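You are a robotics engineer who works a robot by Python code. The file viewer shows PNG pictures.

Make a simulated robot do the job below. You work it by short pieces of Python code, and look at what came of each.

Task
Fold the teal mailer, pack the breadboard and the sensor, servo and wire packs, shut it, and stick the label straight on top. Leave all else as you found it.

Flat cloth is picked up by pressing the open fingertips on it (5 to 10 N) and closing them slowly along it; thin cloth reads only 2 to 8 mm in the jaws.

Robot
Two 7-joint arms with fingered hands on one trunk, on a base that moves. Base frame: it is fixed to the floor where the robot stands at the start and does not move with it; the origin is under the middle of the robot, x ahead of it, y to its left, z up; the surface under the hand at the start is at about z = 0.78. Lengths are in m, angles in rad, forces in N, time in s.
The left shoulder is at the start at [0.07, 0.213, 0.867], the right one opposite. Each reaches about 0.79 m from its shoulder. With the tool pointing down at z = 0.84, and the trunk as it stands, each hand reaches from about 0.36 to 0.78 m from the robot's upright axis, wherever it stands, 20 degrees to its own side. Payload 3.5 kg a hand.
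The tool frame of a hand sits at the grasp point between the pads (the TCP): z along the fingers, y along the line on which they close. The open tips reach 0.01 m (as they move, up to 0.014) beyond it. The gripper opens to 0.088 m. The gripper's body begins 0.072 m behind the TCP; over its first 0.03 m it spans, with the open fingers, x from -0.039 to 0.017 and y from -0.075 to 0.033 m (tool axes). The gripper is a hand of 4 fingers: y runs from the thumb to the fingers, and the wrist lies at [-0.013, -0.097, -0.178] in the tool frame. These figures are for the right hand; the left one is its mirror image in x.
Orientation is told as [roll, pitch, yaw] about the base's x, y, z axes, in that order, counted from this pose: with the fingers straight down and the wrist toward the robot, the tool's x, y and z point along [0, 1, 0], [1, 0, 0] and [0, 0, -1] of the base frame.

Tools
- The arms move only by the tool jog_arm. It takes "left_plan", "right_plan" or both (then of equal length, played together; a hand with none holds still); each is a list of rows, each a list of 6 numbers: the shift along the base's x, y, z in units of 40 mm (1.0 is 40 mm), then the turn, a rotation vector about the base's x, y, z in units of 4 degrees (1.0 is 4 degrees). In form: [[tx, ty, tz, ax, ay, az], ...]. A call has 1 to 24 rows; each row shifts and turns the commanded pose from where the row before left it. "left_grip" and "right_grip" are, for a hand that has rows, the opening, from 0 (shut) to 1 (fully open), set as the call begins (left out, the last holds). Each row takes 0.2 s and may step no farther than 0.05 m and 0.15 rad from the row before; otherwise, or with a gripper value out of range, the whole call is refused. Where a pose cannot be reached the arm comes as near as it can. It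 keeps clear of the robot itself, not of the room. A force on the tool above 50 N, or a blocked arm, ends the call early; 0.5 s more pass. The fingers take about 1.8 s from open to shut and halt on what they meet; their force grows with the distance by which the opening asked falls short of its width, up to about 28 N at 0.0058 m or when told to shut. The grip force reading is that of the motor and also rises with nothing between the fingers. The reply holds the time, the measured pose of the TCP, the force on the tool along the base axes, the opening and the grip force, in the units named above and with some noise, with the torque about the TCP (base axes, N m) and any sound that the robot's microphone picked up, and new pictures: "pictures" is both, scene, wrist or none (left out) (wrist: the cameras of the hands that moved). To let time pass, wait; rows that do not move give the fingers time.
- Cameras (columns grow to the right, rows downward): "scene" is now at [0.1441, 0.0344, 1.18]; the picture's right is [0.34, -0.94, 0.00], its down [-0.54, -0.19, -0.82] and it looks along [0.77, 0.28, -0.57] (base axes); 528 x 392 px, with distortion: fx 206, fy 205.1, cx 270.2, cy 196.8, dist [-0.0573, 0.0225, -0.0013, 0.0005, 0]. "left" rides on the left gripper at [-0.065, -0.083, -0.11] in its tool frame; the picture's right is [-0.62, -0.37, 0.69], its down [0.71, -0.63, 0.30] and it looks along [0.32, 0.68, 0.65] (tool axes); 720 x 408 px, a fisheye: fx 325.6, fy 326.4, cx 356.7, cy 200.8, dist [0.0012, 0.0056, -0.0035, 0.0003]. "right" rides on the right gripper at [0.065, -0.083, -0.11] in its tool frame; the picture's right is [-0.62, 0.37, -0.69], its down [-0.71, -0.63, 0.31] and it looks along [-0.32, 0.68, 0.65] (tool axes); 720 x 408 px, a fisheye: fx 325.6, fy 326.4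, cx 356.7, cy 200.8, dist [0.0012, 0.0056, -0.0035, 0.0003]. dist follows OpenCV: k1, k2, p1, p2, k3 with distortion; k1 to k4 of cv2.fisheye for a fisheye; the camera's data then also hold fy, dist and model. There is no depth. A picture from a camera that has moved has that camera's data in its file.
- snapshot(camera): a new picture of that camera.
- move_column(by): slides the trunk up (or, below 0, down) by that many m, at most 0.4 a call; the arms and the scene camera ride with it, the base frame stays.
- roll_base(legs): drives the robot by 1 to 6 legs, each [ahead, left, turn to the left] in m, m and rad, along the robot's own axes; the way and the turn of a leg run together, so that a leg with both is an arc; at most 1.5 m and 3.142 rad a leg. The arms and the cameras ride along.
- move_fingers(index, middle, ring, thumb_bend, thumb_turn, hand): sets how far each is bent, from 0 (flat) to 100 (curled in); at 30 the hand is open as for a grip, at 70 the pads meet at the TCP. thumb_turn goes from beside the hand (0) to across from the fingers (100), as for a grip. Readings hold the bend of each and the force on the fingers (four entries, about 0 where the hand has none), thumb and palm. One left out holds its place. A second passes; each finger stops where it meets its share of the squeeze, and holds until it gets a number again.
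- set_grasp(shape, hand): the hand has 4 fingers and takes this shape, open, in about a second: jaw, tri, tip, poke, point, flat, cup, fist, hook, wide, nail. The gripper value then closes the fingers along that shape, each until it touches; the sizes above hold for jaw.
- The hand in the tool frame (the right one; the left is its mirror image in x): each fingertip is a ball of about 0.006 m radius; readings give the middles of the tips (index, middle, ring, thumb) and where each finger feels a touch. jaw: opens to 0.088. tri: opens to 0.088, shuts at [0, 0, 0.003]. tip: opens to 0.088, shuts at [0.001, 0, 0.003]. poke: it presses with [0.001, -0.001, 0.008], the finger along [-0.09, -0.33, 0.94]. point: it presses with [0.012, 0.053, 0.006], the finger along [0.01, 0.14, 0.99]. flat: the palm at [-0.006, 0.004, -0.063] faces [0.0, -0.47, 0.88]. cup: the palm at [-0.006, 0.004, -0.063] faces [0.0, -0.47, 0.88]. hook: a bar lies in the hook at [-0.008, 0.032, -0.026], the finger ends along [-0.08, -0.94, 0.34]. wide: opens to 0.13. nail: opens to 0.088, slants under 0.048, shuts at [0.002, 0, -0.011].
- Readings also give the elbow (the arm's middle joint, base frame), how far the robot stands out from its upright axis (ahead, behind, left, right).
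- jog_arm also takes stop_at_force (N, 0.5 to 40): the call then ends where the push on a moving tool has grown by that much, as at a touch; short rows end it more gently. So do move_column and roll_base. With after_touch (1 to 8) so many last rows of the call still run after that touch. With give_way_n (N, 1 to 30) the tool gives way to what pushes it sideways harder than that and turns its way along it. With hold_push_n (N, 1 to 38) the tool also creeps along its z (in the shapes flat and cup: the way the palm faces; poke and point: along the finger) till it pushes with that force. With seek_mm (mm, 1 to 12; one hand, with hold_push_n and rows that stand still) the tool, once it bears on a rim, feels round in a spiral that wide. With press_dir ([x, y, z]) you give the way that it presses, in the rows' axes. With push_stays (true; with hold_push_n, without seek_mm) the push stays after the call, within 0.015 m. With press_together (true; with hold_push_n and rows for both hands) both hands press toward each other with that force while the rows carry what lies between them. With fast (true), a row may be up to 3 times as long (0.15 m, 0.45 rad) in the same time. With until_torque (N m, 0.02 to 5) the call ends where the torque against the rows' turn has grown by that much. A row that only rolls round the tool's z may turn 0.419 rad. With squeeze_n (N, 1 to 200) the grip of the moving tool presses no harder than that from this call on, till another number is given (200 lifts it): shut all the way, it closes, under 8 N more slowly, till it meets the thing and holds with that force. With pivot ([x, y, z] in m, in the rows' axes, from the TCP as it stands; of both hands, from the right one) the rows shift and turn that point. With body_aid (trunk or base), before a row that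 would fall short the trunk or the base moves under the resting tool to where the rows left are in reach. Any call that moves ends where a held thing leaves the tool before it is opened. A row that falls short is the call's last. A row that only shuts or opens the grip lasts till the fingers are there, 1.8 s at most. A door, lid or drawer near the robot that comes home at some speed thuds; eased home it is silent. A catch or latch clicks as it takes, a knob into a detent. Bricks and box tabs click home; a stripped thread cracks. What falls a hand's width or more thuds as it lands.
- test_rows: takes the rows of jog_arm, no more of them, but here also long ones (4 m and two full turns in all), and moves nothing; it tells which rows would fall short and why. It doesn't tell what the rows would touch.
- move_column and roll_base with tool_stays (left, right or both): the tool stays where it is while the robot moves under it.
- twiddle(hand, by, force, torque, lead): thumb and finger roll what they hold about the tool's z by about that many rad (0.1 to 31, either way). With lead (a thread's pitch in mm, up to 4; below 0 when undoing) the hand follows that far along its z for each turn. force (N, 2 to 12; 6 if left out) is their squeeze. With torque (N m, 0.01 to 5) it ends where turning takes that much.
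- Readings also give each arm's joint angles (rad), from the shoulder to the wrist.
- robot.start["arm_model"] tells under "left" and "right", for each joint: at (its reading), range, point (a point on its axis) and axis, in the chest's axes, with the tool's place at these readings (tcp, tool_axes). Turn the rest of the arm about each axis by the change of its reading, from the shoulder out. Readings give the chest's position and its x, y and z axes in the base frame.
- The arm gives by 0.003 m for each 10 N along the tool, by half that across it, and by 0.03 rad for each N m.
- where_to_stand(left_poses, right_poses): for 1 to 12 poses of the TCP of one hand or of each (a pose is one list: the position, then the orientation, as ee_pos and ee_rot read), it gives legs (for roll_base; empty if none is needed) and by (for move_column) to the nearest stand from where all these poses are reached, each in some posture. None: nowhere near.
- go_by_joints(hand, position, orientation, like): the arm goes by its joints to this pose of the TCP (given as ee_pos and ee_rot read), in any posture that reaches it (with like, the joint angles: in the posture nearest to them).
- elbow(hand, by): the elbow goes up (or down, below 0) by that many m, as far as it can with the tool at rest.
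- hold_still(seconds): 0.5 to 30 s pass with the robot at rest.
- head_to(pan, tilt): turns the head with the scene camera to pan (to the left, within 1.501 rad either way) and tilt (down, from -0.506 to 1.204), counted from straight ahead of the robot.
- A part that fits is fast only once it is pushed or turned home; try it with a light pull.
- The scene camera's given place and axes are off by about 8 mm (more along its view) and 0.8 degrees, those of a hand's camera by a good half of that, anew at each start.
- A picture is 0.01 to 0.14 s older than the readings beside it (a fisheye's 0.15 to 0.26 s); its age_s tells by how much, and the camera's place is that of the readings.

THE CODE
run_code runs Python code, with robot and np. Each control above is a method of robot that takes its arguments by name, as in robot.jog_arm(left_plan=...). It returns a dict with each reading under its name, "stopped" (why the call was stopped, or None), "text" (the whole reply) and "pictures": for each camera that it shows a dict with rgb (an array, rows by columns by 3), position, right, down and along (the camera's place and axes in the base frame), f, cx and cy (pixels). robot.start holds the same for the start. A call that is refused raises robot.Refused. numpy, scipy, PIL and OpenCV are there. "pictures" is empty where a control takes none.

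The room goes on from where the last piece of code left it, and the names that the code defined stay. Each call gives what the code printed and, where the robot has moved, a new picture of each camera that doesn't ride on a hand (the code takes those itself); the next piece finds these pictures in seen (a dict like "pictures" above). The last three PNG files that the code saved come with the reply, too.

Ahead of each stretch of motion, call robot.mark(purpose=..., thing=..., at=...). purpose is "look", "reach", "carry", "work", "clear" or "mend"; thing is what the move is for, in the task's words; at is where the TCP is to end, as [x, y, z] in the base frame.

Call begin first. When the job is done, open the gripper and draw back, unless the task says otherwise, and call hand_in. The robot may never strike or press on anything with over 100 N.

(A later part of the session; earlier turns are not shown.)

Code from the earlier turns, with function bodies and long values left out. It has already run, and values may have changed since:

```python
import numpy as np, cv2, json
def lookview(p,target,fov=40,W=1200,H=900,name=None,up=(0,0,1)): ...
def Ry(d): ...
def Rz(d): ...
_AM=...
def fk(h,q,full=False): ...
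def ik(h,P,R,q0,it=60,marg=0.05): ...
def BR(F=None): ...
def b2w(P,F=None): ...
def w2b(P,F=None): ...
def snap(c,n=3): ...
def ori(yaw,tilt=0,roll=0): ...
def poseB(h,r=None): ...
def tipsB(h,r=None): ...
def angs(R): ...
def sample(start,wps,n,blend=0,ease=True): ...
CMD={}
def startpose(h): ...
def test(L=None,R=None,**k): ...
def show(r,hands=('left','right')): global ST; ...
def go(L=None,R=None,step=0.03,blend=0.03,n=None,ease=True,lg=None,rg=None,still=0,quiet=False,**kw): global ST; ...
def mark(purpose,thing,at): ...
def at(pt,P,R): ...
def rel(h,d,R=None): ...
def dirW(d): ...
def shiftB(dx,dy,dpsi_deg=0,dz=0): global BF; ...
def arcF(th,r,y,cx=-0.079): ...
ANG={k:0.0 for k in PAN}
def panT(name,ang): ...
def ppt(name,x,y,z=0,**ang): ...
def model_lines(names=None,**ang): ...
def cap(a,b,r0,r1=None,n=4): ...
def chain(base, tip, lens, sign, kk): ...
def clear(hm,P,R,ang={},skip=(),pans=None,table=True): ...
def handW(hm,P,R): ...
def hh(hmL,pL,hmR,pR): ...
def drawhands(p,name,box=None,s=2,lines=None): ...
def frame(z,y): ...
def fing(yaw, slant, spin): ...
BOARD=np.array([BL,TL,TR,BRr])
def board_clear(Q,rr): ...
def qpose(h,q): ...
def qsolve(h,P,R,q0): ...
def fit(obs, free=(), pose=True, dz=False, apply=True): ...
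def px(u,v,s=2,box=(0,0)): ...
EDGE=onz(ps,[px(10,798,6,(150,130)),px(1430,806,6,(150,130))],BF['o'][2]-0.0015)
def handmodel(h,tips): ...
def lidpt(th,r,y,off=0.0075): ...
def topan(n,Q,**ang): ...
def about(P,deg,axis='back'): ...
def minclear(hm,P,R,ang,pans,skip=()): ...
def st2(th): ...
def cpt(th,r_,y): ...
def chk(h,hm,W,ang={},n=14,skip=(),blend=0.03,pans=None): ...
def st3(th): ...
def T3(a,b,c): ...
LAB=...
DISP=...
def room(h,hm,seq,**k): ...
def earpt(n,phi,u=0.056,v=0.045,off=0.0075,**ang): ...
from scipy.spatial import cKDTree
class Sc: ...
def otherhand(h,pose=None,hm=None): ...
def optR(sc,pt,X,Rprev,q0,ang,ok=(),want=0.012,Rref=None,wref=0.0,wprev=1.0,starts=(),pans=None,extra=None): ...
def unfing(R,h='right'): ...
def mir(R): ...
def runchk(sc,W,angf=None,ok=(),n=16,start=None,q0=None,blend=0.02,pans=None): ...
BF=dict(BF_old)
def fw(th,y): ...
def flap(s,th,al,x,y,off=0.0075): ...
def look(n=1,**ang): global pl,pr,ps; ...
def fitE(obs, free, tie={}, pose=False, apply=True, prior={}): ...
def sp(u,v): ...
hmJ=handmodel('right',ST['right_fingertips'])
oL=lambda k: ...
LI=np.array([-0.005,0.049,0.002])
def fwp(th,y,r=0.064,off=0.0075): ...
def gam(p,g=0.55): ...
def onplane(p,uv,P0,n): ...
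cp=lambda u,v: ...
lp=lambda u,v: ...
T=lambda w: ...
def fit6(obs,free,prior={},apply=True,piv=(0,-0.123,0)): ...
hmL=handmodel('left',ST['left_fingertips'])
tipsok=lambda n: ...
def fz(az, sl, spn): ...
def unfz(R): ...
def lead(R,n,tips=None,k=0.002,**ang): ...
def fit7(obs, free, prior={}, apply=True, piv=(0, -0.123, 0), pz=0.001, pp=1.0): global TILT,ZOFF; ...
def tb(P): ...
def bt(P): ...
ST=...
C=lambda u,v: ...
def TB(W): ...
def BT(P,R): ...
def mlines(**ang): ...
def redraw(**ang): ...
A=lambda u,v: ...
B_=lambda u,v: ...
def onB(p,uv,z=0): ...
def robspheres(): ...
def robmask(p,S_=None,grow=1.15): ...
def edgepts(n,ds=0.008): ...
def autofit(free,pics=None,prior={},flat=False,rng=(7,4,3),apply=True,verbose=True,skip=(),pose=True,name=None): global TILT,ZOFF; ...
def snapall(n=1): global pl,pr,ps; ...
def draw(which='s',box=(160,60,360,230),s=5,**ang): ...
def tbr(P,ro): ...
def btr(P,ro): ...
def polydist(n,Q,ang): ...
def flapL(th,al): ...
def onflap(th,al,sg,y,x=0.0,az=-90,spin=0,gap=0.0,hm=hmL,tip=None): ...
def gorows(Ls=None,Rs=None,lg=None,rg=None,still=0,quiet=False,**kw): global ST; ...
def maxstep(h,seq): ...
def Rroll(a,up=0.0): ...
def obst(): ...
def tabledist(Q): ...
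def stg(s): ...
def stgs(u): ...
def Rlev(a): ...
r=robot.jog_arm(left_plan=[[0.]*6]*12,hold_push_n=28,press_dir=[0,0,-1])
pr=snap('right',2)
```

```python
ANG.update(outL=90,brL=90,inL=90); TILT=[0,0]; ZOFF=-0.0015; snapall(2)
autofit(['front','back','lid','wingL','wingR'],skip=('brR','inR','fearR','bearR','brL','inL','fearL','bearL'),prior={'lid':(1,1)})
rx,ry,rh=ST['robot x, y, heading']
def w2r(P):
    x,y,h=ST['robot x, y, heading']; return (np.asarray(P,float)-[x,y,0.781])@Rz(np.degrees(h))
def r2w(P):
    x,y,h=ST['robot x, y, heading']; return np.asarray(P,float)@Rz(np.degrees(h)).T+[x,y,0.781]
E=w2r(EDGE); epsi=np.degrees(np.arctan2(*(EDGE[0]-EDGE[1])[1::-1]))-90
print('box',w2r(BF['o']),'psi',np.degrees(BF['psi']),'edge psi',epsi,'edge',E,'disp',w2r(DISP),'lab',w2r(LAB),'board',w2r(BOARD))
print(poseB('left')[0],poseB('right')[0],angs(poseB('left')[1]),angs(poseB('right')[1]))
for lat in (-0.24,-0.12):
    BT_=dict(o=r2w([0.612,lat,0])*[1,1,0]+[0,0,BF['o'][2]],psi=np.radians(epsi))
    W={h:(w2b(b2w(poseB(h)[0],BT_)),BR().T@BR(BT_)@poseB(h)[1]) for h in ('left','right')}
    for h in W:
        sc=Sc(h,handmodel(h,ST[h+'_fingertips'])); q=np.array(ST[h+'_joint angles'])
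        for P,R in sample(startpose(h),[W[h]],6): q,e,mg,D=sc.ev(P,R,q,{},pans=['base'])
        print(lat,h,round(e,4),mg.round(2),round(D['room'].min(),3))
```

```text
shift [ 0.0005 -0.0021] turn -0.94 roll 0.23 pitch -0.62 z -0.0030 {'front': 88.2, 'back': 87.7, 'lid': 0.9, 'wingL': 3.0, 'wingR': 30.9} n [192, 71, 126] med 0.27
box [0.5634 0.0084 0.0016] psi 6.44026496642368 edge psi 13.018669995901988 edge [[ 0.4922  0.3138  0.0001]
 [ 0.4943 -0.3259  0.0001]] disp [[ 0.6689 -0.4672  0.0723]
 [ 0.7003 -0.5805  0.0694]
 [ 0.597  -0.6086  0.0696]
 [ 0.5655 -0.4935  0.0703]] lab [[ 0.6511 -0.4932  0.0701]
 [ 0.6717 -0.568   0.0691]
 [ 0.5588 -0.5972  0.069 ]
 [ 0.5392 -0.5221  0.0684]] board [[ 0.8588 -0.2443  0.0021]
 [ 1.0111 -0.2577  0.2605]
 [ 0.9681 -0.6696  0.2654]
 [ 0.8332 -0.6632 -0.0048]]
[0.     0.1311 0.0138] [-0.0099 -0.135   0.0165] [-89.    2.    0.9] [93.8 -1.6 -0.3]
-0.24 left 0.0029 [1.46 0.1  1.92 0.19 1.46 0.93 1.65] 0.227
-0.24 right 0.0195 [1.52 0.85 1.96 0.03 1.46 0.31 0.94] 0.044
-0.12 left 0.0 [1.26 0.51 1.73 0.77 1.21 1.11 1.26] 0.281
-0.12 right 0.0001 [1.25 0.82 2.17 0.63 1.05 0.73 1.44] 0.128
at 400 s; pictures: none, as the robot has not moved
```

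```python
def tuckpose(tau,lid,y=0.02,x=0.320,off=0.010,rt=4,side=0):
    Rp,tp=panT('tuck',dict(tuck=tau,lid=lid)); z=-Rp[:,0]; yv=-Rp[:,2]; R=np.c_[np.cross(yv,z),yv,z]
    R=Ry(-rt)@R@Ry(side); return Rp@np.array([x,y,off])+tp,R
def wingpt(s_,psi,s,w,off=0.0075,**ang):
    n='wingL' if s_>0 else 'wingR'; return ppt(n,0.157+s,s_*(0.113+w),-off,**{n:psi,**ang})
hmP=handmodel('left',[[-0.0044,0.016,0.003],[0.009,0.016,0.003],[0.023,0.016,0],[0,0.004,0.001]])
qL0=np.array(ST['left_joint angles'])
for d,lat in ((0.5,-0.08),(0.55,-0.08),(0.6,-0.08),(0.55,0.0)):
    sc=Sc('left',hmP,otherhand('right')); sc.c=np.array([-d+0.005,-lat,0.275]); sc.Rc=np.eye(3); sc.tree=cKDTree(np.array([[9,9,9.]])); q=qL0; print('--',d,lat)
    for P,R in sample(poseB('left'),[(np.array([0,0.1,0.25]),ori(-50,10)),tuckpose(0,0)],8): q=sc.ev(P,R,q,{},pans=['base'])[0]
    for tau,lid in ((0,0),(30,0),(60,-3),(85,-9),(98,-14)):
        P,R=tuckpose(tau,lid)
        for _ in range(2): q,e,mg,D=sc.ev(P,R,q,dict(tuck=tau,lid=lid),pans=['front','outL','brL','wingL','wingR','base'])
        print(tau,np.round(angs(R)),round(e,4),mg.min().round(2),mg.argmin()+1,sc.worst(D,2))
    sc.sethm(hmL); q=qL0
    for psi,o in ((-12,(-88,22,76)),(45,(-88,22,78)),(118,(-92,22,80))):
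        P,R=at(LI,wingpt(1,psi,0.062,0.051),fz(*o))
        for _ in range(4): q,e,mg,D=sc.ev(P,R,q,dict(wingL=max(psi,0)),tipsok('wingL'))
        print('wing',psi,round(e,4),mg.min().round(2),mg.argmin()+1,sc.worst(D,3))
```

```text
-- 0.5 -0.08
0 [0. 2. 0.] 0.0002 0.21 2 [(65.3, 'wingL', 'ringtip'), (122.9, 'wingR', 'idxtip')]
30 [ 0. 32.  0.] 0.0 0.24 2 [(65.5, 'wingL', 'ringtip'), (123.0, 'wingR', 'idxtip')]
60 [ 0. 59.  0.] 0.01 0.02 2 [(65.4, 'wingL', 'ringtip'), (105.3, 'other', 'cam')]
85 [ 0. 78.  0.] 0.0001 0.04 5 [(44.5, 'front', 'wrist'), (53.2, 'other', 'cam')]
98 [ 0. 86.  0.] 0.0001 0.02 6 [(13.4, 'front', 'wrist'), (34.7, 'other', 'cam')]
wing -12 0.0 0.69 4 [(9.3, 'wingL', 'idx'), (44.2, 'lid', 'idxtip'), (49.1, 'outL', 'thumbtip')]
wing 45 0.0 0.46 4 [(8.9, 'wingL', 'idx'), (44.9, 'lid', 'idxtip'), (45.7, 'outL', 'thumbtip')]
wing 118 0.0 0.42 4 [(9.5, 'wingL', 'idx'), (29.9, 'brL', 'ringtip'), (30.5, 'inL', 'ringtip')]
-- 0.55 -0.08
0 [0. 2. 0.] 0.0001 0.06 2 [(65.3, 'wingL', 'ringtip'), (122.9, 'wingR', 'idxtip')]
30 [ 0. 32.  0.] 0.0 0.27 2 [(65.5, 'wingL', 'ringtip'), (123.0, 'wingR', 'idxtip')]
60 [ 0. 59.  0.] 0.0 0.12 2 [(65.4, 'wingL', 'ringtip'), (105.3, 'other', 'cam')]
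85 [ 0. 78.  0.] 0.0001 0.02 5 [(44.5, 'front', 'wrist'), (53.2, 'other', 'cam')]
98 [ 0. 86.  0.] 0.0 0.02 2 [(13.4, 'front', 'wrist'), (34.7, 'other', 'cam')]
wing -12 0.0 0.8 3 [(9.3, 'wingL', 'idx'), (44.2, 'lid', 'idxtip'), (49.1, 'outL', 'thumbtip')]
wing 45 0.0 0.67 4 [(8.9, 'wingL', 'idx'), (44.9, 'lid', 'idxtip'), (45.7, 'outL', 'thumbtip')]
wing 118 0.0 0.63 4 [(9.5, 'wingL', 'idx'), (29.9, 'brL', 'ringtip'), (30.5, 'inL', 'ringtip')]
-- 0.6 -0.08
0 [0. 2. 0.] 0.0349 0.02 2 [(65.3, 'wingL', 'ringtip'), (122.9, 'wingR', 'idxtip')]
30 [ 0. 32.  0.] 0.0 0.02 2 [(65.5, 'wingL', 'ringtip'), (123.0, 'wingR', 'idxtip')]
60 [ 0. 59.  0.] 0.0 0.02 2 [(65.4, 'wingL', 'ringtip'), (105.3, 'other', 'cam')]
85 [ 0. 78.  0.] 0.0 0.02 2 [(44.5, 'front', 'wrist'), (53.2, 'other', 'cam')]
98 [ 0. 86.  0.] 0.0 0.02 2 [(13.4, 'front', 'wrist'), (34.7, 'other', 'cam')]
wing -12 0.0001 0.69 3 [(9.3, 'wingL', 'idx'), (44.2, 'lid', 'idxtip'), (49.1, 'outL', 'thumbtip')]
wing 45 0.0 0.66 3 [(8.9, 'wingL', 'idx'), (44.9, 'lid', 'idxtip'), (45.7, 'outL', 'thumbtip')]
wing 118 0.0 0.68 3 [(9.5, 'wingL', 'idx'), (29.9, 'brL', 'ringtip'), (30.5, 'inL', 'ringtip')]
-- 0.55 0.0
0 [0. 2. 0.] 0.0002 0.38 2 [(65.3, 'wingL', 'ringtip'), (122.9, 'wingR', 'idxtip')]
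30 [ 0. 32.  0.] 0.0001 0.49 5 [(65.5, 'wingL', 'ringtip'), (123.0, 'wingR', 'idxtip')]
60 [ 0. 59.  0.] 0.0 0.21 5 [(65.4, 'wingL', 'ringtip'), (105.3, 'other', 'cam')]
85 [ 0. 78.  0.] 0.0 0.05 5 [(44.5, 'front', 'wrist'), (53.2, 'other', 'cam')]
98 [ 0. 86.  0.] 0.0002 0.14 5 [(13.4, 'front', 'wrist'), (34.7, 'other', 'cam')]
wing -12 0.0 0.75 3 [(9.3, 'wingL', 'idx'), (44.2, 'lid', 'idxtip'), (49.1, 'outL', 'thumbtip')]
wing 45 0.0 0.73 3 [(8.9, 'wingL', 'idx'), (44.9, 'lid', 'idxtip'), (45.7, 'outL', 'thumbtip')]
wing 118 0.0 0.66 4 [(9.5, 'wingL', 'idx'), (29.9, 'brL', 'ringtip'), (30.5, 'inL', 'ringtip')]
at 400 s; pictures: none, as the robot has not moved
```

```python
def stance(h,hm,d,lat,cz=0.275,other=None):
    sc=Sc(h,hm,other); sc.c=np.array([-d+0.005,-lat,cz]); sc.Rc=np.eye(3); sc.tree=cKDTree(np.array([[9,9,9.]])); return sc
def ikbest(sc,P,R,q,target=0.4):
    # follow, then slide in the null space away from the limits
    for mg_ in (target,0.25,0.12,0.02):
        q2,e=ik(sc.h,sc.Rc.T@(P-sc.c),sc.Rc.T@R,q,it=60,marg=mg_)
        if e<0.001: break
    return q2,e
print(_AM['left']['rng'].round(2).tolist())
qR0=np.array(ST['right_joint angles'])
for d,lat,cz in ((0.55,0.08,0.275),(0.55,0.16,0.275),(0.5,0.16,0.275),(0.5,0.22,0.275),(0.45,0.22,0.275),(0.55,0.16,0.18)):
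  for side in (0,-20):
    sc=stance('left',hmP,d,lat,cz); q=qL0; out=[]
    for P,R in sample(poseB('left'),[(np.array([0,0.1,0.25]),ori(-50,10)),tuckpose(0,0,side=side)],8): q=ikbest(sc,P,R,q)[0]
    for tau,lid in ((0,0),(30,0),(60,-3),(85,-9),(98,-14)):
        P,R=tuckpose(tau,lid,side=side); q,e=ikbest(sc,P,R,q); q,e,mg,D=sc.ev(P,R,q,dict(tuck=tau,lid=lid),pans=['front','outL','brL','wingL']); out.append((round(float(e),3),round(float(mg.min()),2),int(mg.argmin()+1),sc.worst(D,1)[0][0]))
    sr=stance('right',hmJ,d,lat,cz); qr,er=ikbest(sr,*poseB('right'),qR0); mr=np.minimum(qr-_AM['right']['rng'][:,0],_AM['right']['rng'][:,1]-qr).min()
    print(d,lat,cz,side,out,'R',round(er,3),round(mr,2),'wristY',(P+R@np.array([0.013,-0.097,-0.178])).round(3))
```

```text
[[-1.15, 2.97], [-0.4, 2.57], [-2.57, 2.57], [0.03, 2.51], [-1.47, 1.47], [-2.01, 2.01], [-3.0, 3.0]]
0.55 0.08 0.275 0 [(0.0, 0.48, 5, 65.3), (0.0, 0.61, 1, 65.5), (0.0, 0.57, 4, 65.4), (0.0, 0.34, 6, 44.5), (0.0, 0.25, 6, 13.4)] R 0.0 0.54 wristY [-0.071  0.033  0.133]
0.55 0.08 0.275 -20 [(0.0, 0.67, 5, 62.2), (0.0, 0.62, 4, 62.8), (0.0, 0.58, 4, 62.9), (0.0, 0.4, 5, 14.5), (0.0, 0.41, 5, -19.7)] R 0.0 0.54 wristY [-0.056  0.093  0.132]
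0.55 0.16 0.275 0 [(0.0, 0.53, 5, 65.3), (0.0, 0.57, 1, 65.5), (0.0, 0.49, 4, 65.4), (0.0, 0.29, 2, 44.5), (0.0, 0.2, 6, 13.4)] R 0.0 0.4 wristY [-0.071  0.033  0.133]
0.55 0.16 0.275 -20 [(0.0, 0.66, 1, 62.2), (0.0, 0.62, 4, 62.8), (0.0, 0.57, 4, 62.9), (0.0, 0.4, 5, 22.8), (0.0, 0.4, 5, -14.7)] R 0.0 0.4 wristY [-0.056  0.093  0.132]
0.5 0.16 0.275 0 [(0.0, 0.4, 5, 65.3), (0.0, 0.4, 4, 65.5), (0.0, 0.28, 4, 65.4), (0.0, 0.21, 6, 44.5), (0.0, 0.09, 6, 13.4)] R 0.0 0.41 wristY [-0.071  0.033  0.133]
0.5 0.16 0.275 -20 [(0.0, 0.59, 5, 62.2), (0.0, 0.41, 4, 62.8), (0.0, 0.36, 4, 62.9), (0.0, 0.4, 5, 19.7), (0.0, 0.41, 5, -14.9)] R 0.0 0.41 wristY [-0.056  0.093  0.132]
0.5 0.22 0.275 0 [(0.0, 0.4, 5, 65.3), (0.0, 0.4, 4, 65.5), (0.0, 0.31, 4, 65.4), (0.0, 0.41, 5, 27.8), (0.0, 0.4, 5, -1.6)] R 0.0 0.4 wristY [-0.071  0.033  0.133]
0.5 0.22 0.275 -20 [(0.0, 0.54, 5, 62.2), (0.0, 0.46, 4, 62.8), (0.0, 0.41, 4, 62.9), (0.0, 0.4, 5, 26.9), (0.0, 0.4, 5, -10.6)] R 0.0 0.4 wristY [-0.056  0.093  0.132]
0.45 0.22 0.275 0 [(0.0, 0.29, 5, 65.3), (0.0, 0.2, 4, 65.5), (0.0, 0.12, 5, 65.4), (0.0, 0.27, 5, 26.4), (0.0, 0.25, 5, -3.0)] R 0.0 0.4 wristY [-0.071  0.033  0.133]
0.45 0.22 0.275 -20 [(0.0, 0.46, 5, 62.2), (0.0, 0.27, 4, 62.8), (0.0, 0.21, 4, 62.9), (0.0, 0.4, 5, 26.7), (0.0, 0.41, 5, -9.7)] R 0.0 0.4 wristY [-0.056  0.093  0.132]
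0.55 0.16 0.18 0 [(0.0, 0.4, 5, 65.3), (0.0, 0.44, 1, 65.5), (0.0, 0.5, 4, 65.4), (0.0, 0.47, 5, 44.5), (0.0, 0.3, 5, 13.4)] R 0.0 0.43 wristY [-0.071  0.033  0.133]
0.55 0.16 0.18 -20 [(0.0, 0.47, 5, 62.2), (0.0, 0.62, 1, 62.8), (0.0, 0.55, 4, 62.9), (0.0, 0.57, 5, 24.2), (0.0, 0.4, 5, -19.4)] R 0.0 0.43 wristY [-0.056  0.093  0.132]
at 400 s; pictures: none, as the robot has not moved
```

```python
for d,lat,cz in ((0.55,0.0,0.275),(0.55,0.04,0.275),(0.58,0.04,0.275),(0.55,0.04,0.22)):
  for side,y in ((0,0.05),(-10,0.05),(-20,0.05),(-35,0.06)):
    sc=stance('left',hmP,d,lat,cz); q=qL0; out=[]
    for P,R in sample(poseB('left'),[(np.array([0,0.1,0.25]),ori(-50,10)),tuckpose(0,0,side=side,y=y)],8): q=ikbest(sc,P,R,q)[0]
    for tau,lid in ((0,0),(60,-3),(80,-8),(92,-12)):
        P,R=tuckpose(tau,lid,side=side,y=y); q,e=ikbest(sc,P,R,q); q,e,mg,D=sc.ev(P,R,q,dict(tuck=tau,lid=lid),pans=['front','outL','brL','wingL']); out.append((round(float(mg.min()),2),int(mg.argmin()+1),sc.worst(D,1)[0][0]))
    print(d,lat,cz,side,out,sc.worst(D,1),'elbow',(fk('left',q,True)[2]@sc.Rc.T+sc.c)[3].round(2))
```

```text
0.55 0.0 0.275 0 [(0.43, 5, 36.9), (0.4, 5, 37.0), (0.4, 6, 36.7), (0.28, 6, 27.6)] [(27.6, 'front', 'wrist')] elbow [-0.19  0.2   0.36]
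0.55 0.0 0.275 -10 [(0.52, 5, 35.8), (0.58, 4, 36.2), (0.35, 2, 36.1), (0.26, 2, 27.0)] [(27.0, 'front', 'wrist')] elbow [-0.21  0.16  0.4 ]
0.55 0.0 0.275 -20 [(0.62, 5, 35.3), (0.61, 4, 36.2), (0.12, 5, 36.1), (0.03, 5, 23.5)] [(23.5, 'brL', 'wrist')] elbow [-0.2   0.12  0.35]
0.55 0.0 0.275 -35 [(0.8, 5, 24.7), (0.68, 4, 26.8), (0.4, 5, 26.9), (0.41, 5, 26.8)] [(26.8, 'wingL', 'ring')] elbow [-0.23  0.35  0.21]
0.55 0.04 0.275 0 [(0.46, 5, 36.9), (0.59, 4, 37.0), (0.41, 6, 36.7), (0.29, 6, 27.6)] [(27.6, 'front', 'wrist')] elbow [-0.2   0.18  0.38]
0.55 0.04 0.275 -10 [(0.55, 5, 35.8), (0.54, 4, 36.2), (0.27, 2, 36.1), (0.25, 2, 27.0)] [(27.0, 'front', 'wrist')] elbow [-0.22  0.12  0.41]
0.55 0.04 0.275 -20 [(0.65, 5, 35.3), (0.58, 4, 36.2), (0.4, 5, 36.1), (0.41, 5, 8.7)] [(8.7, 'outL', 'arm')] elbow [-0.24  0.32  0.18]
0.55 0.04 0.275 -35 [(0.8, 1, 24.7), (0.67, 4, 26.8), (0.43, 5, 26.9), (0.4, 5, 26.8)] [(26.8, 'wingL', 'ring')] elbow [-0.24  0.34  0.22]
0.58 0.04 0.275 0 [(0.46, 5, 36.9), (0.66, 2, 37.0), (0.48, 2, 36.7), (0.39, 2, 27.6)] [(27.6, 'front', 'wrist')] elbow [-0.23  0.16  0.38]
0.58 0.04 0.275 -10 [(0.55, 5, 35.8), (0.67, 4, 36.2), (0.4, 2, 36.1), (0.28, 2, 27.0)] [(27.0, 'front', 'wrist')] elbow [-0.23  0.14  0.37]
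0.58 0.04 0.275 -20 [(0.64, 5, 35.3), (0.71, 4, 36.2), (0.4, 5, 36.1), (0.4, 5, 12.2)] [(12.2, 'outL', 'arm')] elbow [-0.25  0.3   0.2 ]
0.58 0.04 0.275 -35 [(0.8, 5, 24.7), (0.81, 4, 26.8), (0.5, 5, 26.9), (0.4, 5, 26.8)] [(26.8, 'wingL', 'ring')] elbow [-0.25  0.32  0.22]
0.55 0.04 0.22 0 [(0.43, 5, 36.9), (0.58, 4, 37.0), (0.53, 6, 36.7), (0.38, 6, 27.6)] [(27.6, 'front', 'wrist')] elbow [-0.22  0.19  0.36]
0.55 0.04 0.22 -10 [(0.51, 5, 35.8), (0.53, 4, 36.2), (0.41, 2, 36.1), (0.25, 2, 27.0)] [(27.0, 'front', 'wrist')] elbow [-0.23  0.13  0.38]
0.55 0.04 0.22 -20 [(0.6, 5, 35.3), (0.55, 4, 36.2), (0.4, 5, 36.1), (0.41, 5, 10.6)] [(10.6, 'outL', 'arm')] elbow [-0.23  0.33  0.19]
0.55 0.04 0.22 -35 [(0.71, 1, 24.7), (0.63, 4, 26.8), (0.57, 5, 26.9), (0.4, 5, 26.8)] [(26.8, 'wingL', 'ring')] elbow [-0.23  0.34  0.22]
at 400 s; pictures: none, as the robot has not moved
```

```python
def tuckdepth(side,y,x=0.323):
    P,R=tuckpose(0,0,side=side,y=y,x=x,rt=0); V=np.array([[0.381,0.094]]+[[0.368+0.013*np.cos(a),0.094+0.013*np.sin(a)] for a in np.linspace(0,1.57,6)]+[[0.381,yy] for yy in np.linspace(0,0.094,30)]+[[xx,0.107] for xx in np.linspace(0.31,0.368,20)])
    T=(np.array([ppt('tuck',a,b,tuck=0,lid=0) for a,b in V])-P)@R; m=(T[:,0]>-0.014)&(T[:,0]<0.036); i=T[m,2].argmin(); return T[m][i].round(3)
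for side in (-45,-55):
  for y in (0.066,0.072,0.078): print(side,y,tuckdepth(side,y))
for d,lat,cz in ((0.55,0.0,0.275),):
  for side,y in ((-45,0.072),(-55,0.07)):
    sc=stance('left',hmP,d,lat,cz); q=qL0
    for P,R in sample(poseB('left'),[(np.array([0,0.1,0.25]),ori(-50,10)),tuckpose(0,0,side=side,y=y)],8): q=ikbest(sc,P,R,q)[0]
    for tau,lid in ((0,0),(30,0),(60,0),(85,-2),(105,-4),(118,-5)):
        P,R=tuckpose(tau,lid,side=side,y=y,x=0.323,rt=8*min(1,tau/30)); q,e=ikbest(sc,P,R,q); q,e,mg,D=sc.ev(P,R,q,dict(tuck=tau,lid=lid),pans=['front','outL','brL','wingL','lid','base'],ok=[(k,'lid') for k in ('thumbtip','ringtip','midtip','idxtip')])
        print(side,tau,np.round(unfz(R)),round(float(mg.min()),2),int(mg.argmin()+1),sc.worst(D,3),(fk('left',q,True)[2]@sc.Rc.T+sc.c)[3].round(2))
```

```text
-45 0.066 [-0.01   0.01  -0.064]
-45 0.072 [-0.01   0.01  -0.059]
-45 0.078 [-0.011  0.01  -0.052]
-55 0.066 [-0.013  0.01  -0.059]
-55 0.072 [-0.012  0.01  -0.051]
-55 0.078 [-0.013  0.01  -0.044]
-45 0 [-92.  45.  93.] 0.88 5 [(7.2, 'lid', 'ring'), (15.3, 'wingL', 'ring'), (144.1, 'brL', 'ringtip')] [-0.25  0.37  0.39]
-45 30 [-60.  35.  45.] 0.68 4 [(9.7, 'lid', 'ring'), (19.1, 'wingL', 'ringtip'), (150.6, 'brL', 'ringtip')] [-0.27  0.42  0.33]
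-45 60 [-48.  17.  18.] 0.64 5 [(10.1, 'lid', 'ring'), (20.0, 'wingL', 'ringtip'), (94.9, 'brL', 'wrist')] [-0.25  0.4   0.27]
-45 85 [-45.   1.   1.] 0.41 5 [(10.4, 'lid', 'ring'), (20.2, 'wingL', 'ringtip'), (33.0, 'brL', 'cam')] [-0.24  0.37  0.19]
-45 105 [-46. -12. -12.] 0.4 5 [(-6.6, 'brL', 'cam'), (-0.6, 'outL', 'cam'), (7.3, 'table', 'arm')] [-0.24  0.31  0.12]
-45 118 [-49. -20. -21.] 0.3 3 [(-14.5, 'brL', 'cam'), (-13.3, 'outL', 'cam'), (-1.7, 'wingL', 'wrist')] [-0.22  0.22  0.12]
-55 0 [-92.  35.  93.] 1.0 1 [(6.8, 'lid', 'ring'), (15.6, 'wingL', 'ring'), (142.6, 'brL', 'ringtip')] [-0.25  0.39  0.36]
-55 30 [-68.  28.  49.] 0.75 4 [(8.9, 'lid', 'ring'), (20.3, 'wingL', 'ring'), (146.1, 'brL', 'wrist')] [-0.27  0.42  0.3 ]
-55 60 [-57.  14.  20.] 0.66 5 [(9.2, 'lid', 'ring'), (21.5, 'wingL', 'ring'), (94.9, 'brL', 'wrist')] [-0.25  0.4   0.25]
-55 85 [-55.   1.   1.] 0.4 5 [(9.6, 'lid', 'ring'), (21.7, 'wingL', 'ring'), (32.2, 'brL', 'cam')] [-0.24  0.36  0.19]
-55 105 [-56.  -9. -14.] 0.41 5 [(-6.7, 'brL', 'cam'), (-6.1, 'outL', 'cam'), (4.9, 'wingL', 'wrist')] [-0.23  0.28  0.13]
-55 118 [-58. -16. -24.] 0.24 3 [(-19.5, 'outL', 'cam'), (-17.4, 'brL', 'cam'), (-14.8, 'wingL', 'wrist')] [-0.22  0.24  0.13]
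at 400 s; pictures: none, as the robot has not moved
```

```python
dpsi=epsi-np.degrees(BF['psi']); tgt=r2w([0.612,-0.25,0.015])
robot.mark(purpose='carry',thing='teal mailer',at=[float(v) for v in tgt+Rz(epsi)@[0,0.131,0]])
r=robot.jog_arm(left_plan=[[0,0,0.045,0,0,0]]*4+[[0.]*6]*3,left_grip=0.0,squeeze_n=14); CMD.clear(); show(r)
W={h:[(poseB(h)[0]+[0,0,0.012],poseB(h)[1]),(Rz(dpsi)@poseB(h)[0]+[0,0,0.014],Rz(dpsi)@poseB(h)[1])] for h in ('left','right')}
if r['left_width']<0.013 and not r['stopped']:
    r=go(L=W['left'],R=W['right'],n=7,blend=0.01)
    shiftB(0,0,dpsi); ZOFF=0.012; ps=snap('scene',1); draw('s')
```

```text
t=402.0 stopped=None
  left [-0.0007  0.1329  0.0135] [-88.9   1.    0.7] F [ 0.2  1.4 17.5] w 0.0127 ff [3.7, 0.1, 0.8, 0.1, 9.7, 20.4] elb [-0.25  0.28  0.33]
  right [-0.0096 -0.1349  0.0165] [93.8 -1.5 -0.4] F [-2.2 -0.6  3.4] w 0.0085 ff [4.9, 3.4, 1.4, 0.0, 11.3, 9.0] elb [-0.19 -0.32  0.39]
  >> left_touch: [[-0.0042, 0.0188, 0.0031], -, [0.0253, 0.0187, -0.0621], [-0.0004, 0.0082, 0.0009]]
  >> right_touch: [[0.0055, 0.0183, 0.0032], [-0.0079, 0.0174, 0.0031], [-0.0224, 0.0159, -0.0005], [0.0006, 0.0083, 0.0007]]
  >> left joints allow a turn about the tool's z of: [0.698, -3.142]
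t=403.9 stopped=None
  left [-0.0183  0.1327  0.0191] [-82.    0.6   0.2] F [-0.2  1.1 -1.3] w 0.0136 ff [4.1, 0.0, 0.3, 0.0, 7.6, 4.4] elb [-0.27  0.31  0.35]
  right [ 0.0069 -0.1346  0.0274] [100.1  -1.9  -0.2] F [-0.9 -2.  -0.2] w 0.0081 ff [4.0, 3.1, 1.4, 0.1, 12.7, 5.5] elb [-0.19 -0.31  0.38]
  >> left_touch: [[-0.0047, 0.0208, 0.0028], -, -, [-0.001, 0.0117, 0.0001]]
  >> right_touch: [[0.0055, 0.0164, 0.0033], [-0.0081, 0.0154, 0.003], [-0.0223, 0.0162, -0.0002], [0.0004, 0.0074, 0.002]]
  >> left joints allow a turn about the tool's z of: [2.793, -3.142]
  >> right joints allow a turn about the tool's z of: [3.142, -2.793]
at 404 s; pictures: scene, a.png
```

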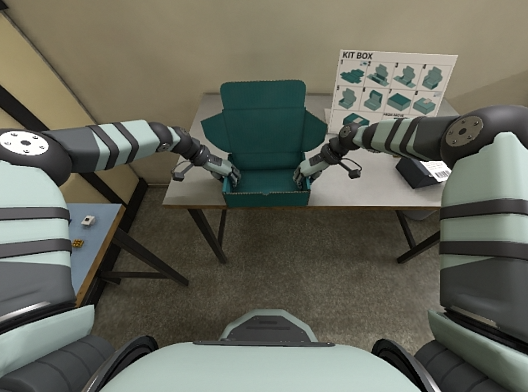

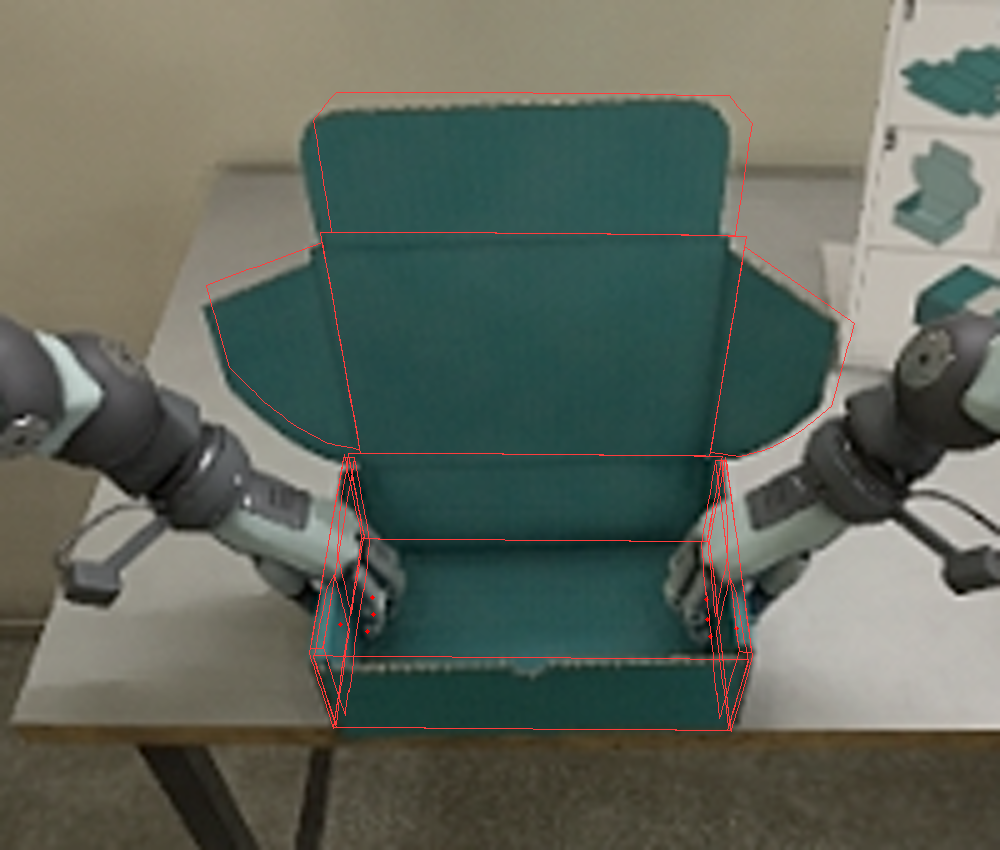

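```python
CMD.clear()
r=robot.jog_arm(left_plan=[[0,0,0.0875,0,0,0]]*2); show(r,['left'])
Hrel={h:poseB(h) for h in ('left','right')}; old=ST['robot x, y, heading']; ob=w2r(BF['o']); pb=BF['psi']-old[2]
r=robot.roll_base(legs=[[0.05,-0.255,0.0]]); ST=r; CMD.clear()
BF=dict(o=r2w(ob),psi=ST['robot x, y, heading'][2]+pb); show(r); print(old,ST['robot x, y, heading'])
snapall(); TILT=[0,0]; ZOFF=0.01
autofit(['front','back','lid','wingL','wingR'],skip=('brR','inR','fearR','bearR','brL','inL','fearL','bearL'),prior={'lid':(1,1)})
print(w2b(EDGE)); draw('s',box=(160,40,528,260),s=3.5)
```

```text
t=404.9 stopped=None
  left [-0.0025  0.1341  0.0255] [-88.8   0.5  -0.1] F [ 0.6  3.4 -1. ] w 0.0135 ff [4.0, 0.0, 0.2, 0.0, 8.5, 3.1] elb [-0.23  0.33  0.35]
  >> left_touch: [[-0.0043, 0.0193, 0.0027], -, -, [0.0, 0.011, 0.0013]]
  >> right_touch: [[0.0046, 0.0173, 0.0022], [-0.009, 0.0159, 0.0031], [-0.0223, 0.0157, -0.0003], [0.0014, 0.0071, 0.0021]]
  >> left joints allow a turn about the tool's z of: [2.793, -3.142]
t=407.1 stopped=None
  left [-0.0078  0.1347  0.0251] [-88.4   0.5   0. ] F [ 0.2  2.2 -2. ] w 0.0132 ff [4.2, 0.1, 0.4, 0.0, 7.7, 2.6] elb [-0.24  0.33  0.35]
  right [-0.0124 -0.1328  0.0276] [93.8 -1.5 -0.3] F [ 0.1 -1.3  0.8] w 0.0083 ff [4.6, 3.5, 1.6, 0.0, 11.6, 5.3] elb [-0.23 -0.29  0.38]
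  >> left_touch: [[-0.0037, 0.0204, 0.0022], -, -, [0.0002, 0.0115, 0.0007]]
  >> right_touch: [[0.0042, 0.0166, 0.0034], [-0.0086, 0.0157, 0.0024], [-0.0219, 0.0159, 0.0001], [0.0008, 0.0078, 0.0016]]
[-0.0665, 0.4888, 0.224] [0.0418, 0.2518, 0.221]
shift [-0.0042  0.0001] turn 0.35 roll -0.52 pitch -0.14 z 0.0089 {'front': 87.9, 'back': 87.2, 'lid': 0.9, 'wingL': 7.6, 'wingR': 28.2} n [184, 81, 122] med 0.33
[[-0.1164  0.563  -0.0015]
 [-0.1184 -0.0768 -0.0015]]
at 407 s; pictures: scene, a.png
```

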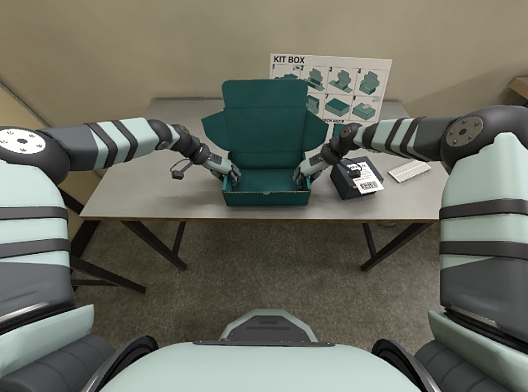

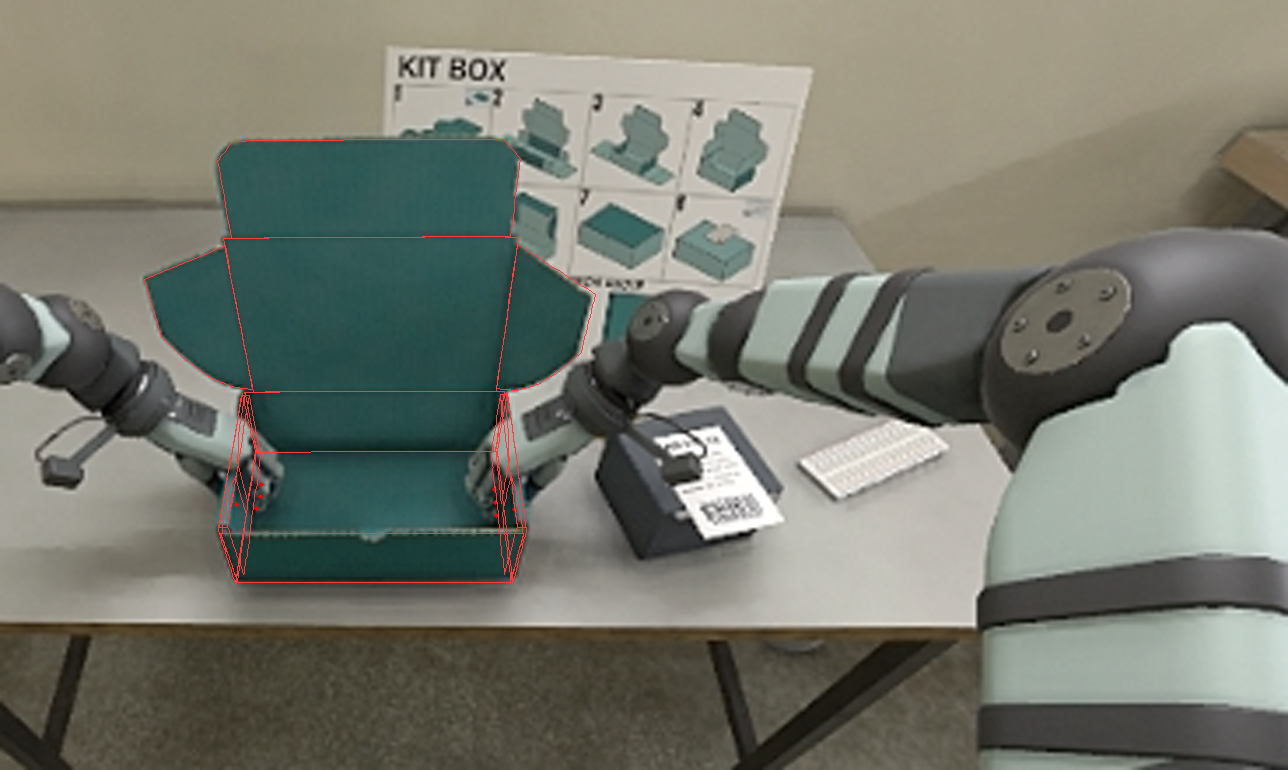

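```python
mark('carry','teal mailer',rel('right',[0,0,-0.012])[0])
r=go(L=[rel('left',[0,0,-0.0105])],R=[rel('right',[0,0,-0.0115])],n=4,blend=0,quiet=True)
r=robot.jog_arm(right_plan=[[0.]*6]*5,hold_push_n=20,press_dir=[0,0,-1],push_stays=True); CMD.pop('right',None); show(r)
snapall(); TILT=[0,0]; ZOFF=-0.0015
autofit(['front','back','lid','tuck','wingL','wingR'],skip=('brR','inR','fearR','bearR','brL','inL','fearL','bearL'),prior={'lid':(1,1),'tuck':(0,2)})
print(ppt('tuck',0.381,0.09),tb(ppt('tuck',0.381,0.09)))
scL=Sc('left',hmP,otherhand('right'))
TK=dict(side=-45,y=0.069,x=0.323,off=0.012)
lid0=ANG['lid']; Pt,Rt=TB([tuckpose(ANG['tuck'],lid0,rt=0,**TK)])[0]
Ppre=Pt-Rt[:,2]*0.085
WA=[rel('left',[0,0.0,0.05]),(np.array([-0.012,0.145,0.13]),ori(-80,6,8)),(np.array([0.0,0.165,0.25]),fz(-88,58,55)),(Ppre+[-0.008,0.003,0.004],Rt),(Pt-Rt[:,2]*0.045,Rt)]
scL.sethm(handmodel('left',[[-0.0046,0.03,0.003],[0.009,0.03,0.003],[0.023,0.03,0],[0,-0.03,0.002]]))
print(Pt,Ppre); runchk(scL,WA,{},n=22,blend=0.025); test(L=WA+[(Pt,Rt)])
```

```text
t=409.7 stopped=None
  left [-0.0034  0.1358  0.0162] [-88.7  -0.1   0.1] F [ 2.5 -0.1  1.1] w 0.0133 ff [5.1, 0.0, 0.6, 0.0, 7.8, 3.4] elb [-0.23  0.33  0.35]
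  right [-0.0089 -0.1319  0.0157] [93.7 -1.1 -0.8] F [-2.9 -3.6 19.1] w 0.0085 ff [4.5, 3.3, 1.4, 0.0, 13.6, 17.4] elb [-0.22 -0.29  0.37]
  >> left_touch: [[-0.0043, 0.0199, 0.0031], -, [0.025, 0.0198, -0.061], [0.0001, 0.0108, 0.001]]
  >> right_touch: [[0.0059, 0.0172, 0.0027], [-0.0079, 0.0168, 0.0027], [-0.0219, 0.016, 0.0004], [0.0003, 0.0069, 0.0015]]
  >> right joints allow a turn about the tool's z of: [3.142, -1.222]
shift [0.0002 0.0013] turn 0.69 roll 0.18 pitch -1.16 z -0.0043 {'front': 88.9, 'back': 87.0, 'lid': 1.3, 'tuck': -3.8, 'wingL': 2.4, 'wingR': 29.9} n [175, 84, 133] med 0.24
[0.0948 0.09   0.3015] [0.0887 0.089  0.2997]
[0.0723 0.0682 0.2428] [0.0769 0.1281 0.3029]
left worst (1.5, 'tuck', 'idxtip') | clr [4.6, 4.5, 2.3, 10.8, 36.1, 54.4, 52.3, 46.9, 42.4, 40.8, 41.7, 47.4, 54.2, 52.8, 47.3, 36.4, 26.3, 19.4, 17.5, 10.2, 1.5, 4.8] | jm 0.7 err 0.0
24 rows: every row is in reach
left fingertips at the last pose, as now bent (base frame): [[0.663, 0.47, 1.025], [0.664, 0.48, 1.016], [0.659, 0.491, 1.008], [0.645, 0.47, 1.024]]
at 410 s; pictures: scene
```

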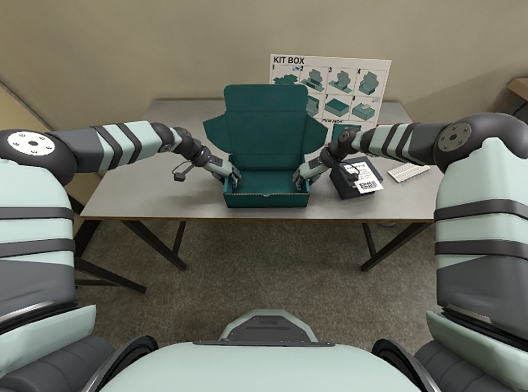

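```python
mark('reach','teal mailer tuck flap',Pt)
r=go(L=[rel('left',[0,0,0.002])],n=2,lg=0.65,quiet=True)
r=go(L=WA[:4],step=0.03,blend=0.025)
snapall(); autofit(['back','lid','tuck','wingL'],skip=('brR','inR','fearR','bearR','brL','inL','fearL','bearL'),prior={'lid':(1,1),'tuck':(0,2)})
print(tb(ppt('tuck',0.381,0.09)),tb(ppt('tuck',0.31,0.09))); draw('sl',box=(140,30,360,220),s=4.5)
```

```text
t=416.2 stopped=None
  left [0.0697 0.1321 0.3077] [  0.1  -4.4 -45. ] F [ 0.1 -0.7 -0.3] w 0.0588 ff [0.0, 0.0, 0.0, 0.0, 0.1, 0.0] elb [-0.29  0.37  0.42]
  >> right_touch: [[0.0062, 0.0171, 0.003], [-0.0083, 0.0161, 0.0036], [-0.0219, 0.0158, 0.0001], [0.001, 0.0077, 0.002]]
  >> left joints allow a turn about the tool's z of: [1.396, -1.222]
shift [-0.0009 -0.0023] turn 0.24 roll -0.22 pitch -0.31 z -0.0007 {'back': 87.1, 'lid': 1.7, 'tuck': -2.7, 'wingL': 2.3} n [205, 102, 140] med 0.27
[0.0895 0.0911 0.3007] [0.085  0.0909 0.2298]
at 416 s; pictures: scene, a.png, b.png
```

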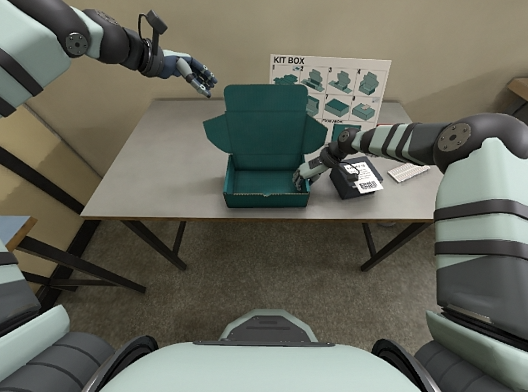

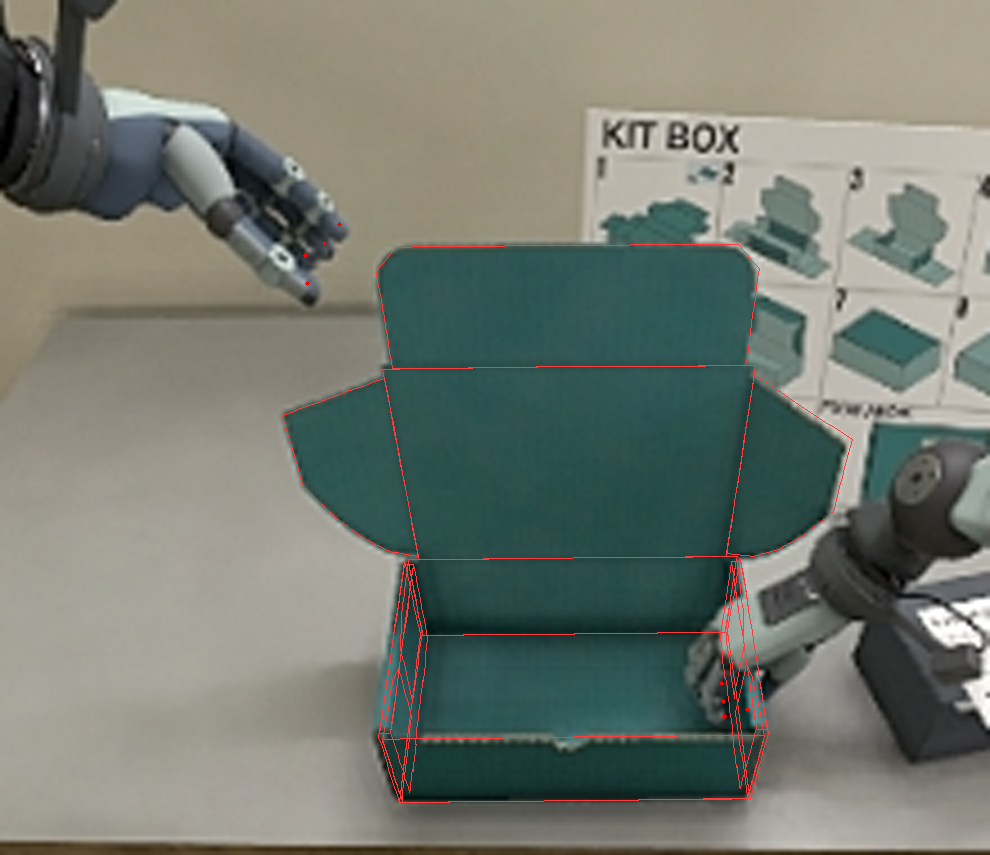

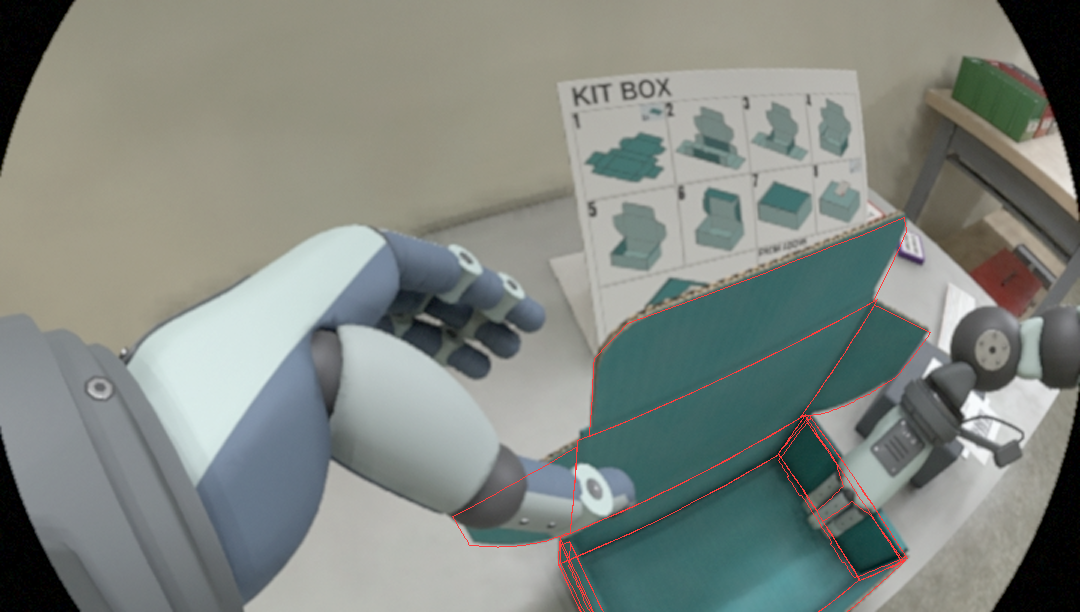

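```python
TK=dict(side=-45,y=0.068,x=0.323,off=0.011)
Pt,Rt=TB([tuckpose(-2,ANG['lid'],rt=0,**TK)])[0]
r=go(L=[(Pt-Rt[:,2]*0.04,Rt),(Pt,Rt)],step=0.016,blend=0.01,quiet=True)
r=go(L=[(Pt,Rt)],n=1,lg=0.0,squeeze_n=200,still=8)
W=TB([tuckpose(t,l,rt=rt,**TK) for t,l,rt in ((15,1.5,4),(35,0,5),(60,-3,5))])
mark('work','teal mailer tuck flap',TB([tuckpose(98,-11,rt=5,**TK)])[0][0])
r=go(L=W,n=11,blend=0.0)
print(np.array(r['left_moment'])@BR())
ANG.update(tuck=58,lid=-3); snapall(); autofit(['back','lid','tuck'],skip=('brR','inR','fearR','bearR','brL','inL','fearL','bearL'),prior={'back':(87,1)},rng=(10,6,3))
draw('slr',box=(140,30,360,220),s=4.5)
```

```text
t=421.8 stopped=None
  left [0.0748 0.0714 0.2438] [ -0.2  -2.9 -45. ] F [ 0.2  0.1 -0.1] w 0.0001 ff [16.4, 5.6, 4.9, 0.0, 25.8, 0.0] elb [-0.26  0.36  0.39]
  >> left_touch: [[-0.0052, -0.0009, 0.0043], [0.008, -0.0003, 0.0018], [0.0221, 0.0009, 0.0012], [-0.0007, -0.0036, 0.002]]
  >> right_touch: [[0.0065, 0.0166, 0.0026], [-0.0084, 0.0162, 0.0029], [-0.0214, 0.0156, -0.001], [0.0011, 0.007, 0.0013]]
  >> left joints allow a turn about the tool's z of: [1.571, -1.047]
t=424.5 stopped=None
  left [0.078  0.0729 0.2403] [  0.8  59.8 -46. ] F [-1.4  0.1 13.5] w 0.0001 ff [24.7, 6.5, 1.5, 0.0, 23.6, 0.0] elb [-0.25  0.41  0.29]
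  >> left_touch: [[-0.0061, 0.0016, 0.0044], [0.0069, -0.0006, 0.001], [0.0197, -0.0014, -0.0035], [-0.0021, -0.0006, 0.0016]]
  >> right_touch: [[0.0055, 0.0162, 0.0026], [-0.0082, 0.0162, 0.0035], [-0.022, 0.0161, -0.0002], [0.0008, 0.0072, 0.0017]]
  >> left joints allow a turn about the tool's z of: [3.491, -4.538]
[ 0.1483  0.1792 -0.08  ]
shift [-0.0005  0.002 ] turn -0.19 roll 0.17 pitch 0.09 z -0.0027 {'back': 86.8, 'lid': 2.9, 'tuck': 43.0} n [161, 66, 137] med 0.23
at 424 s; pictures: scene, a.png, b.png, c.png
```

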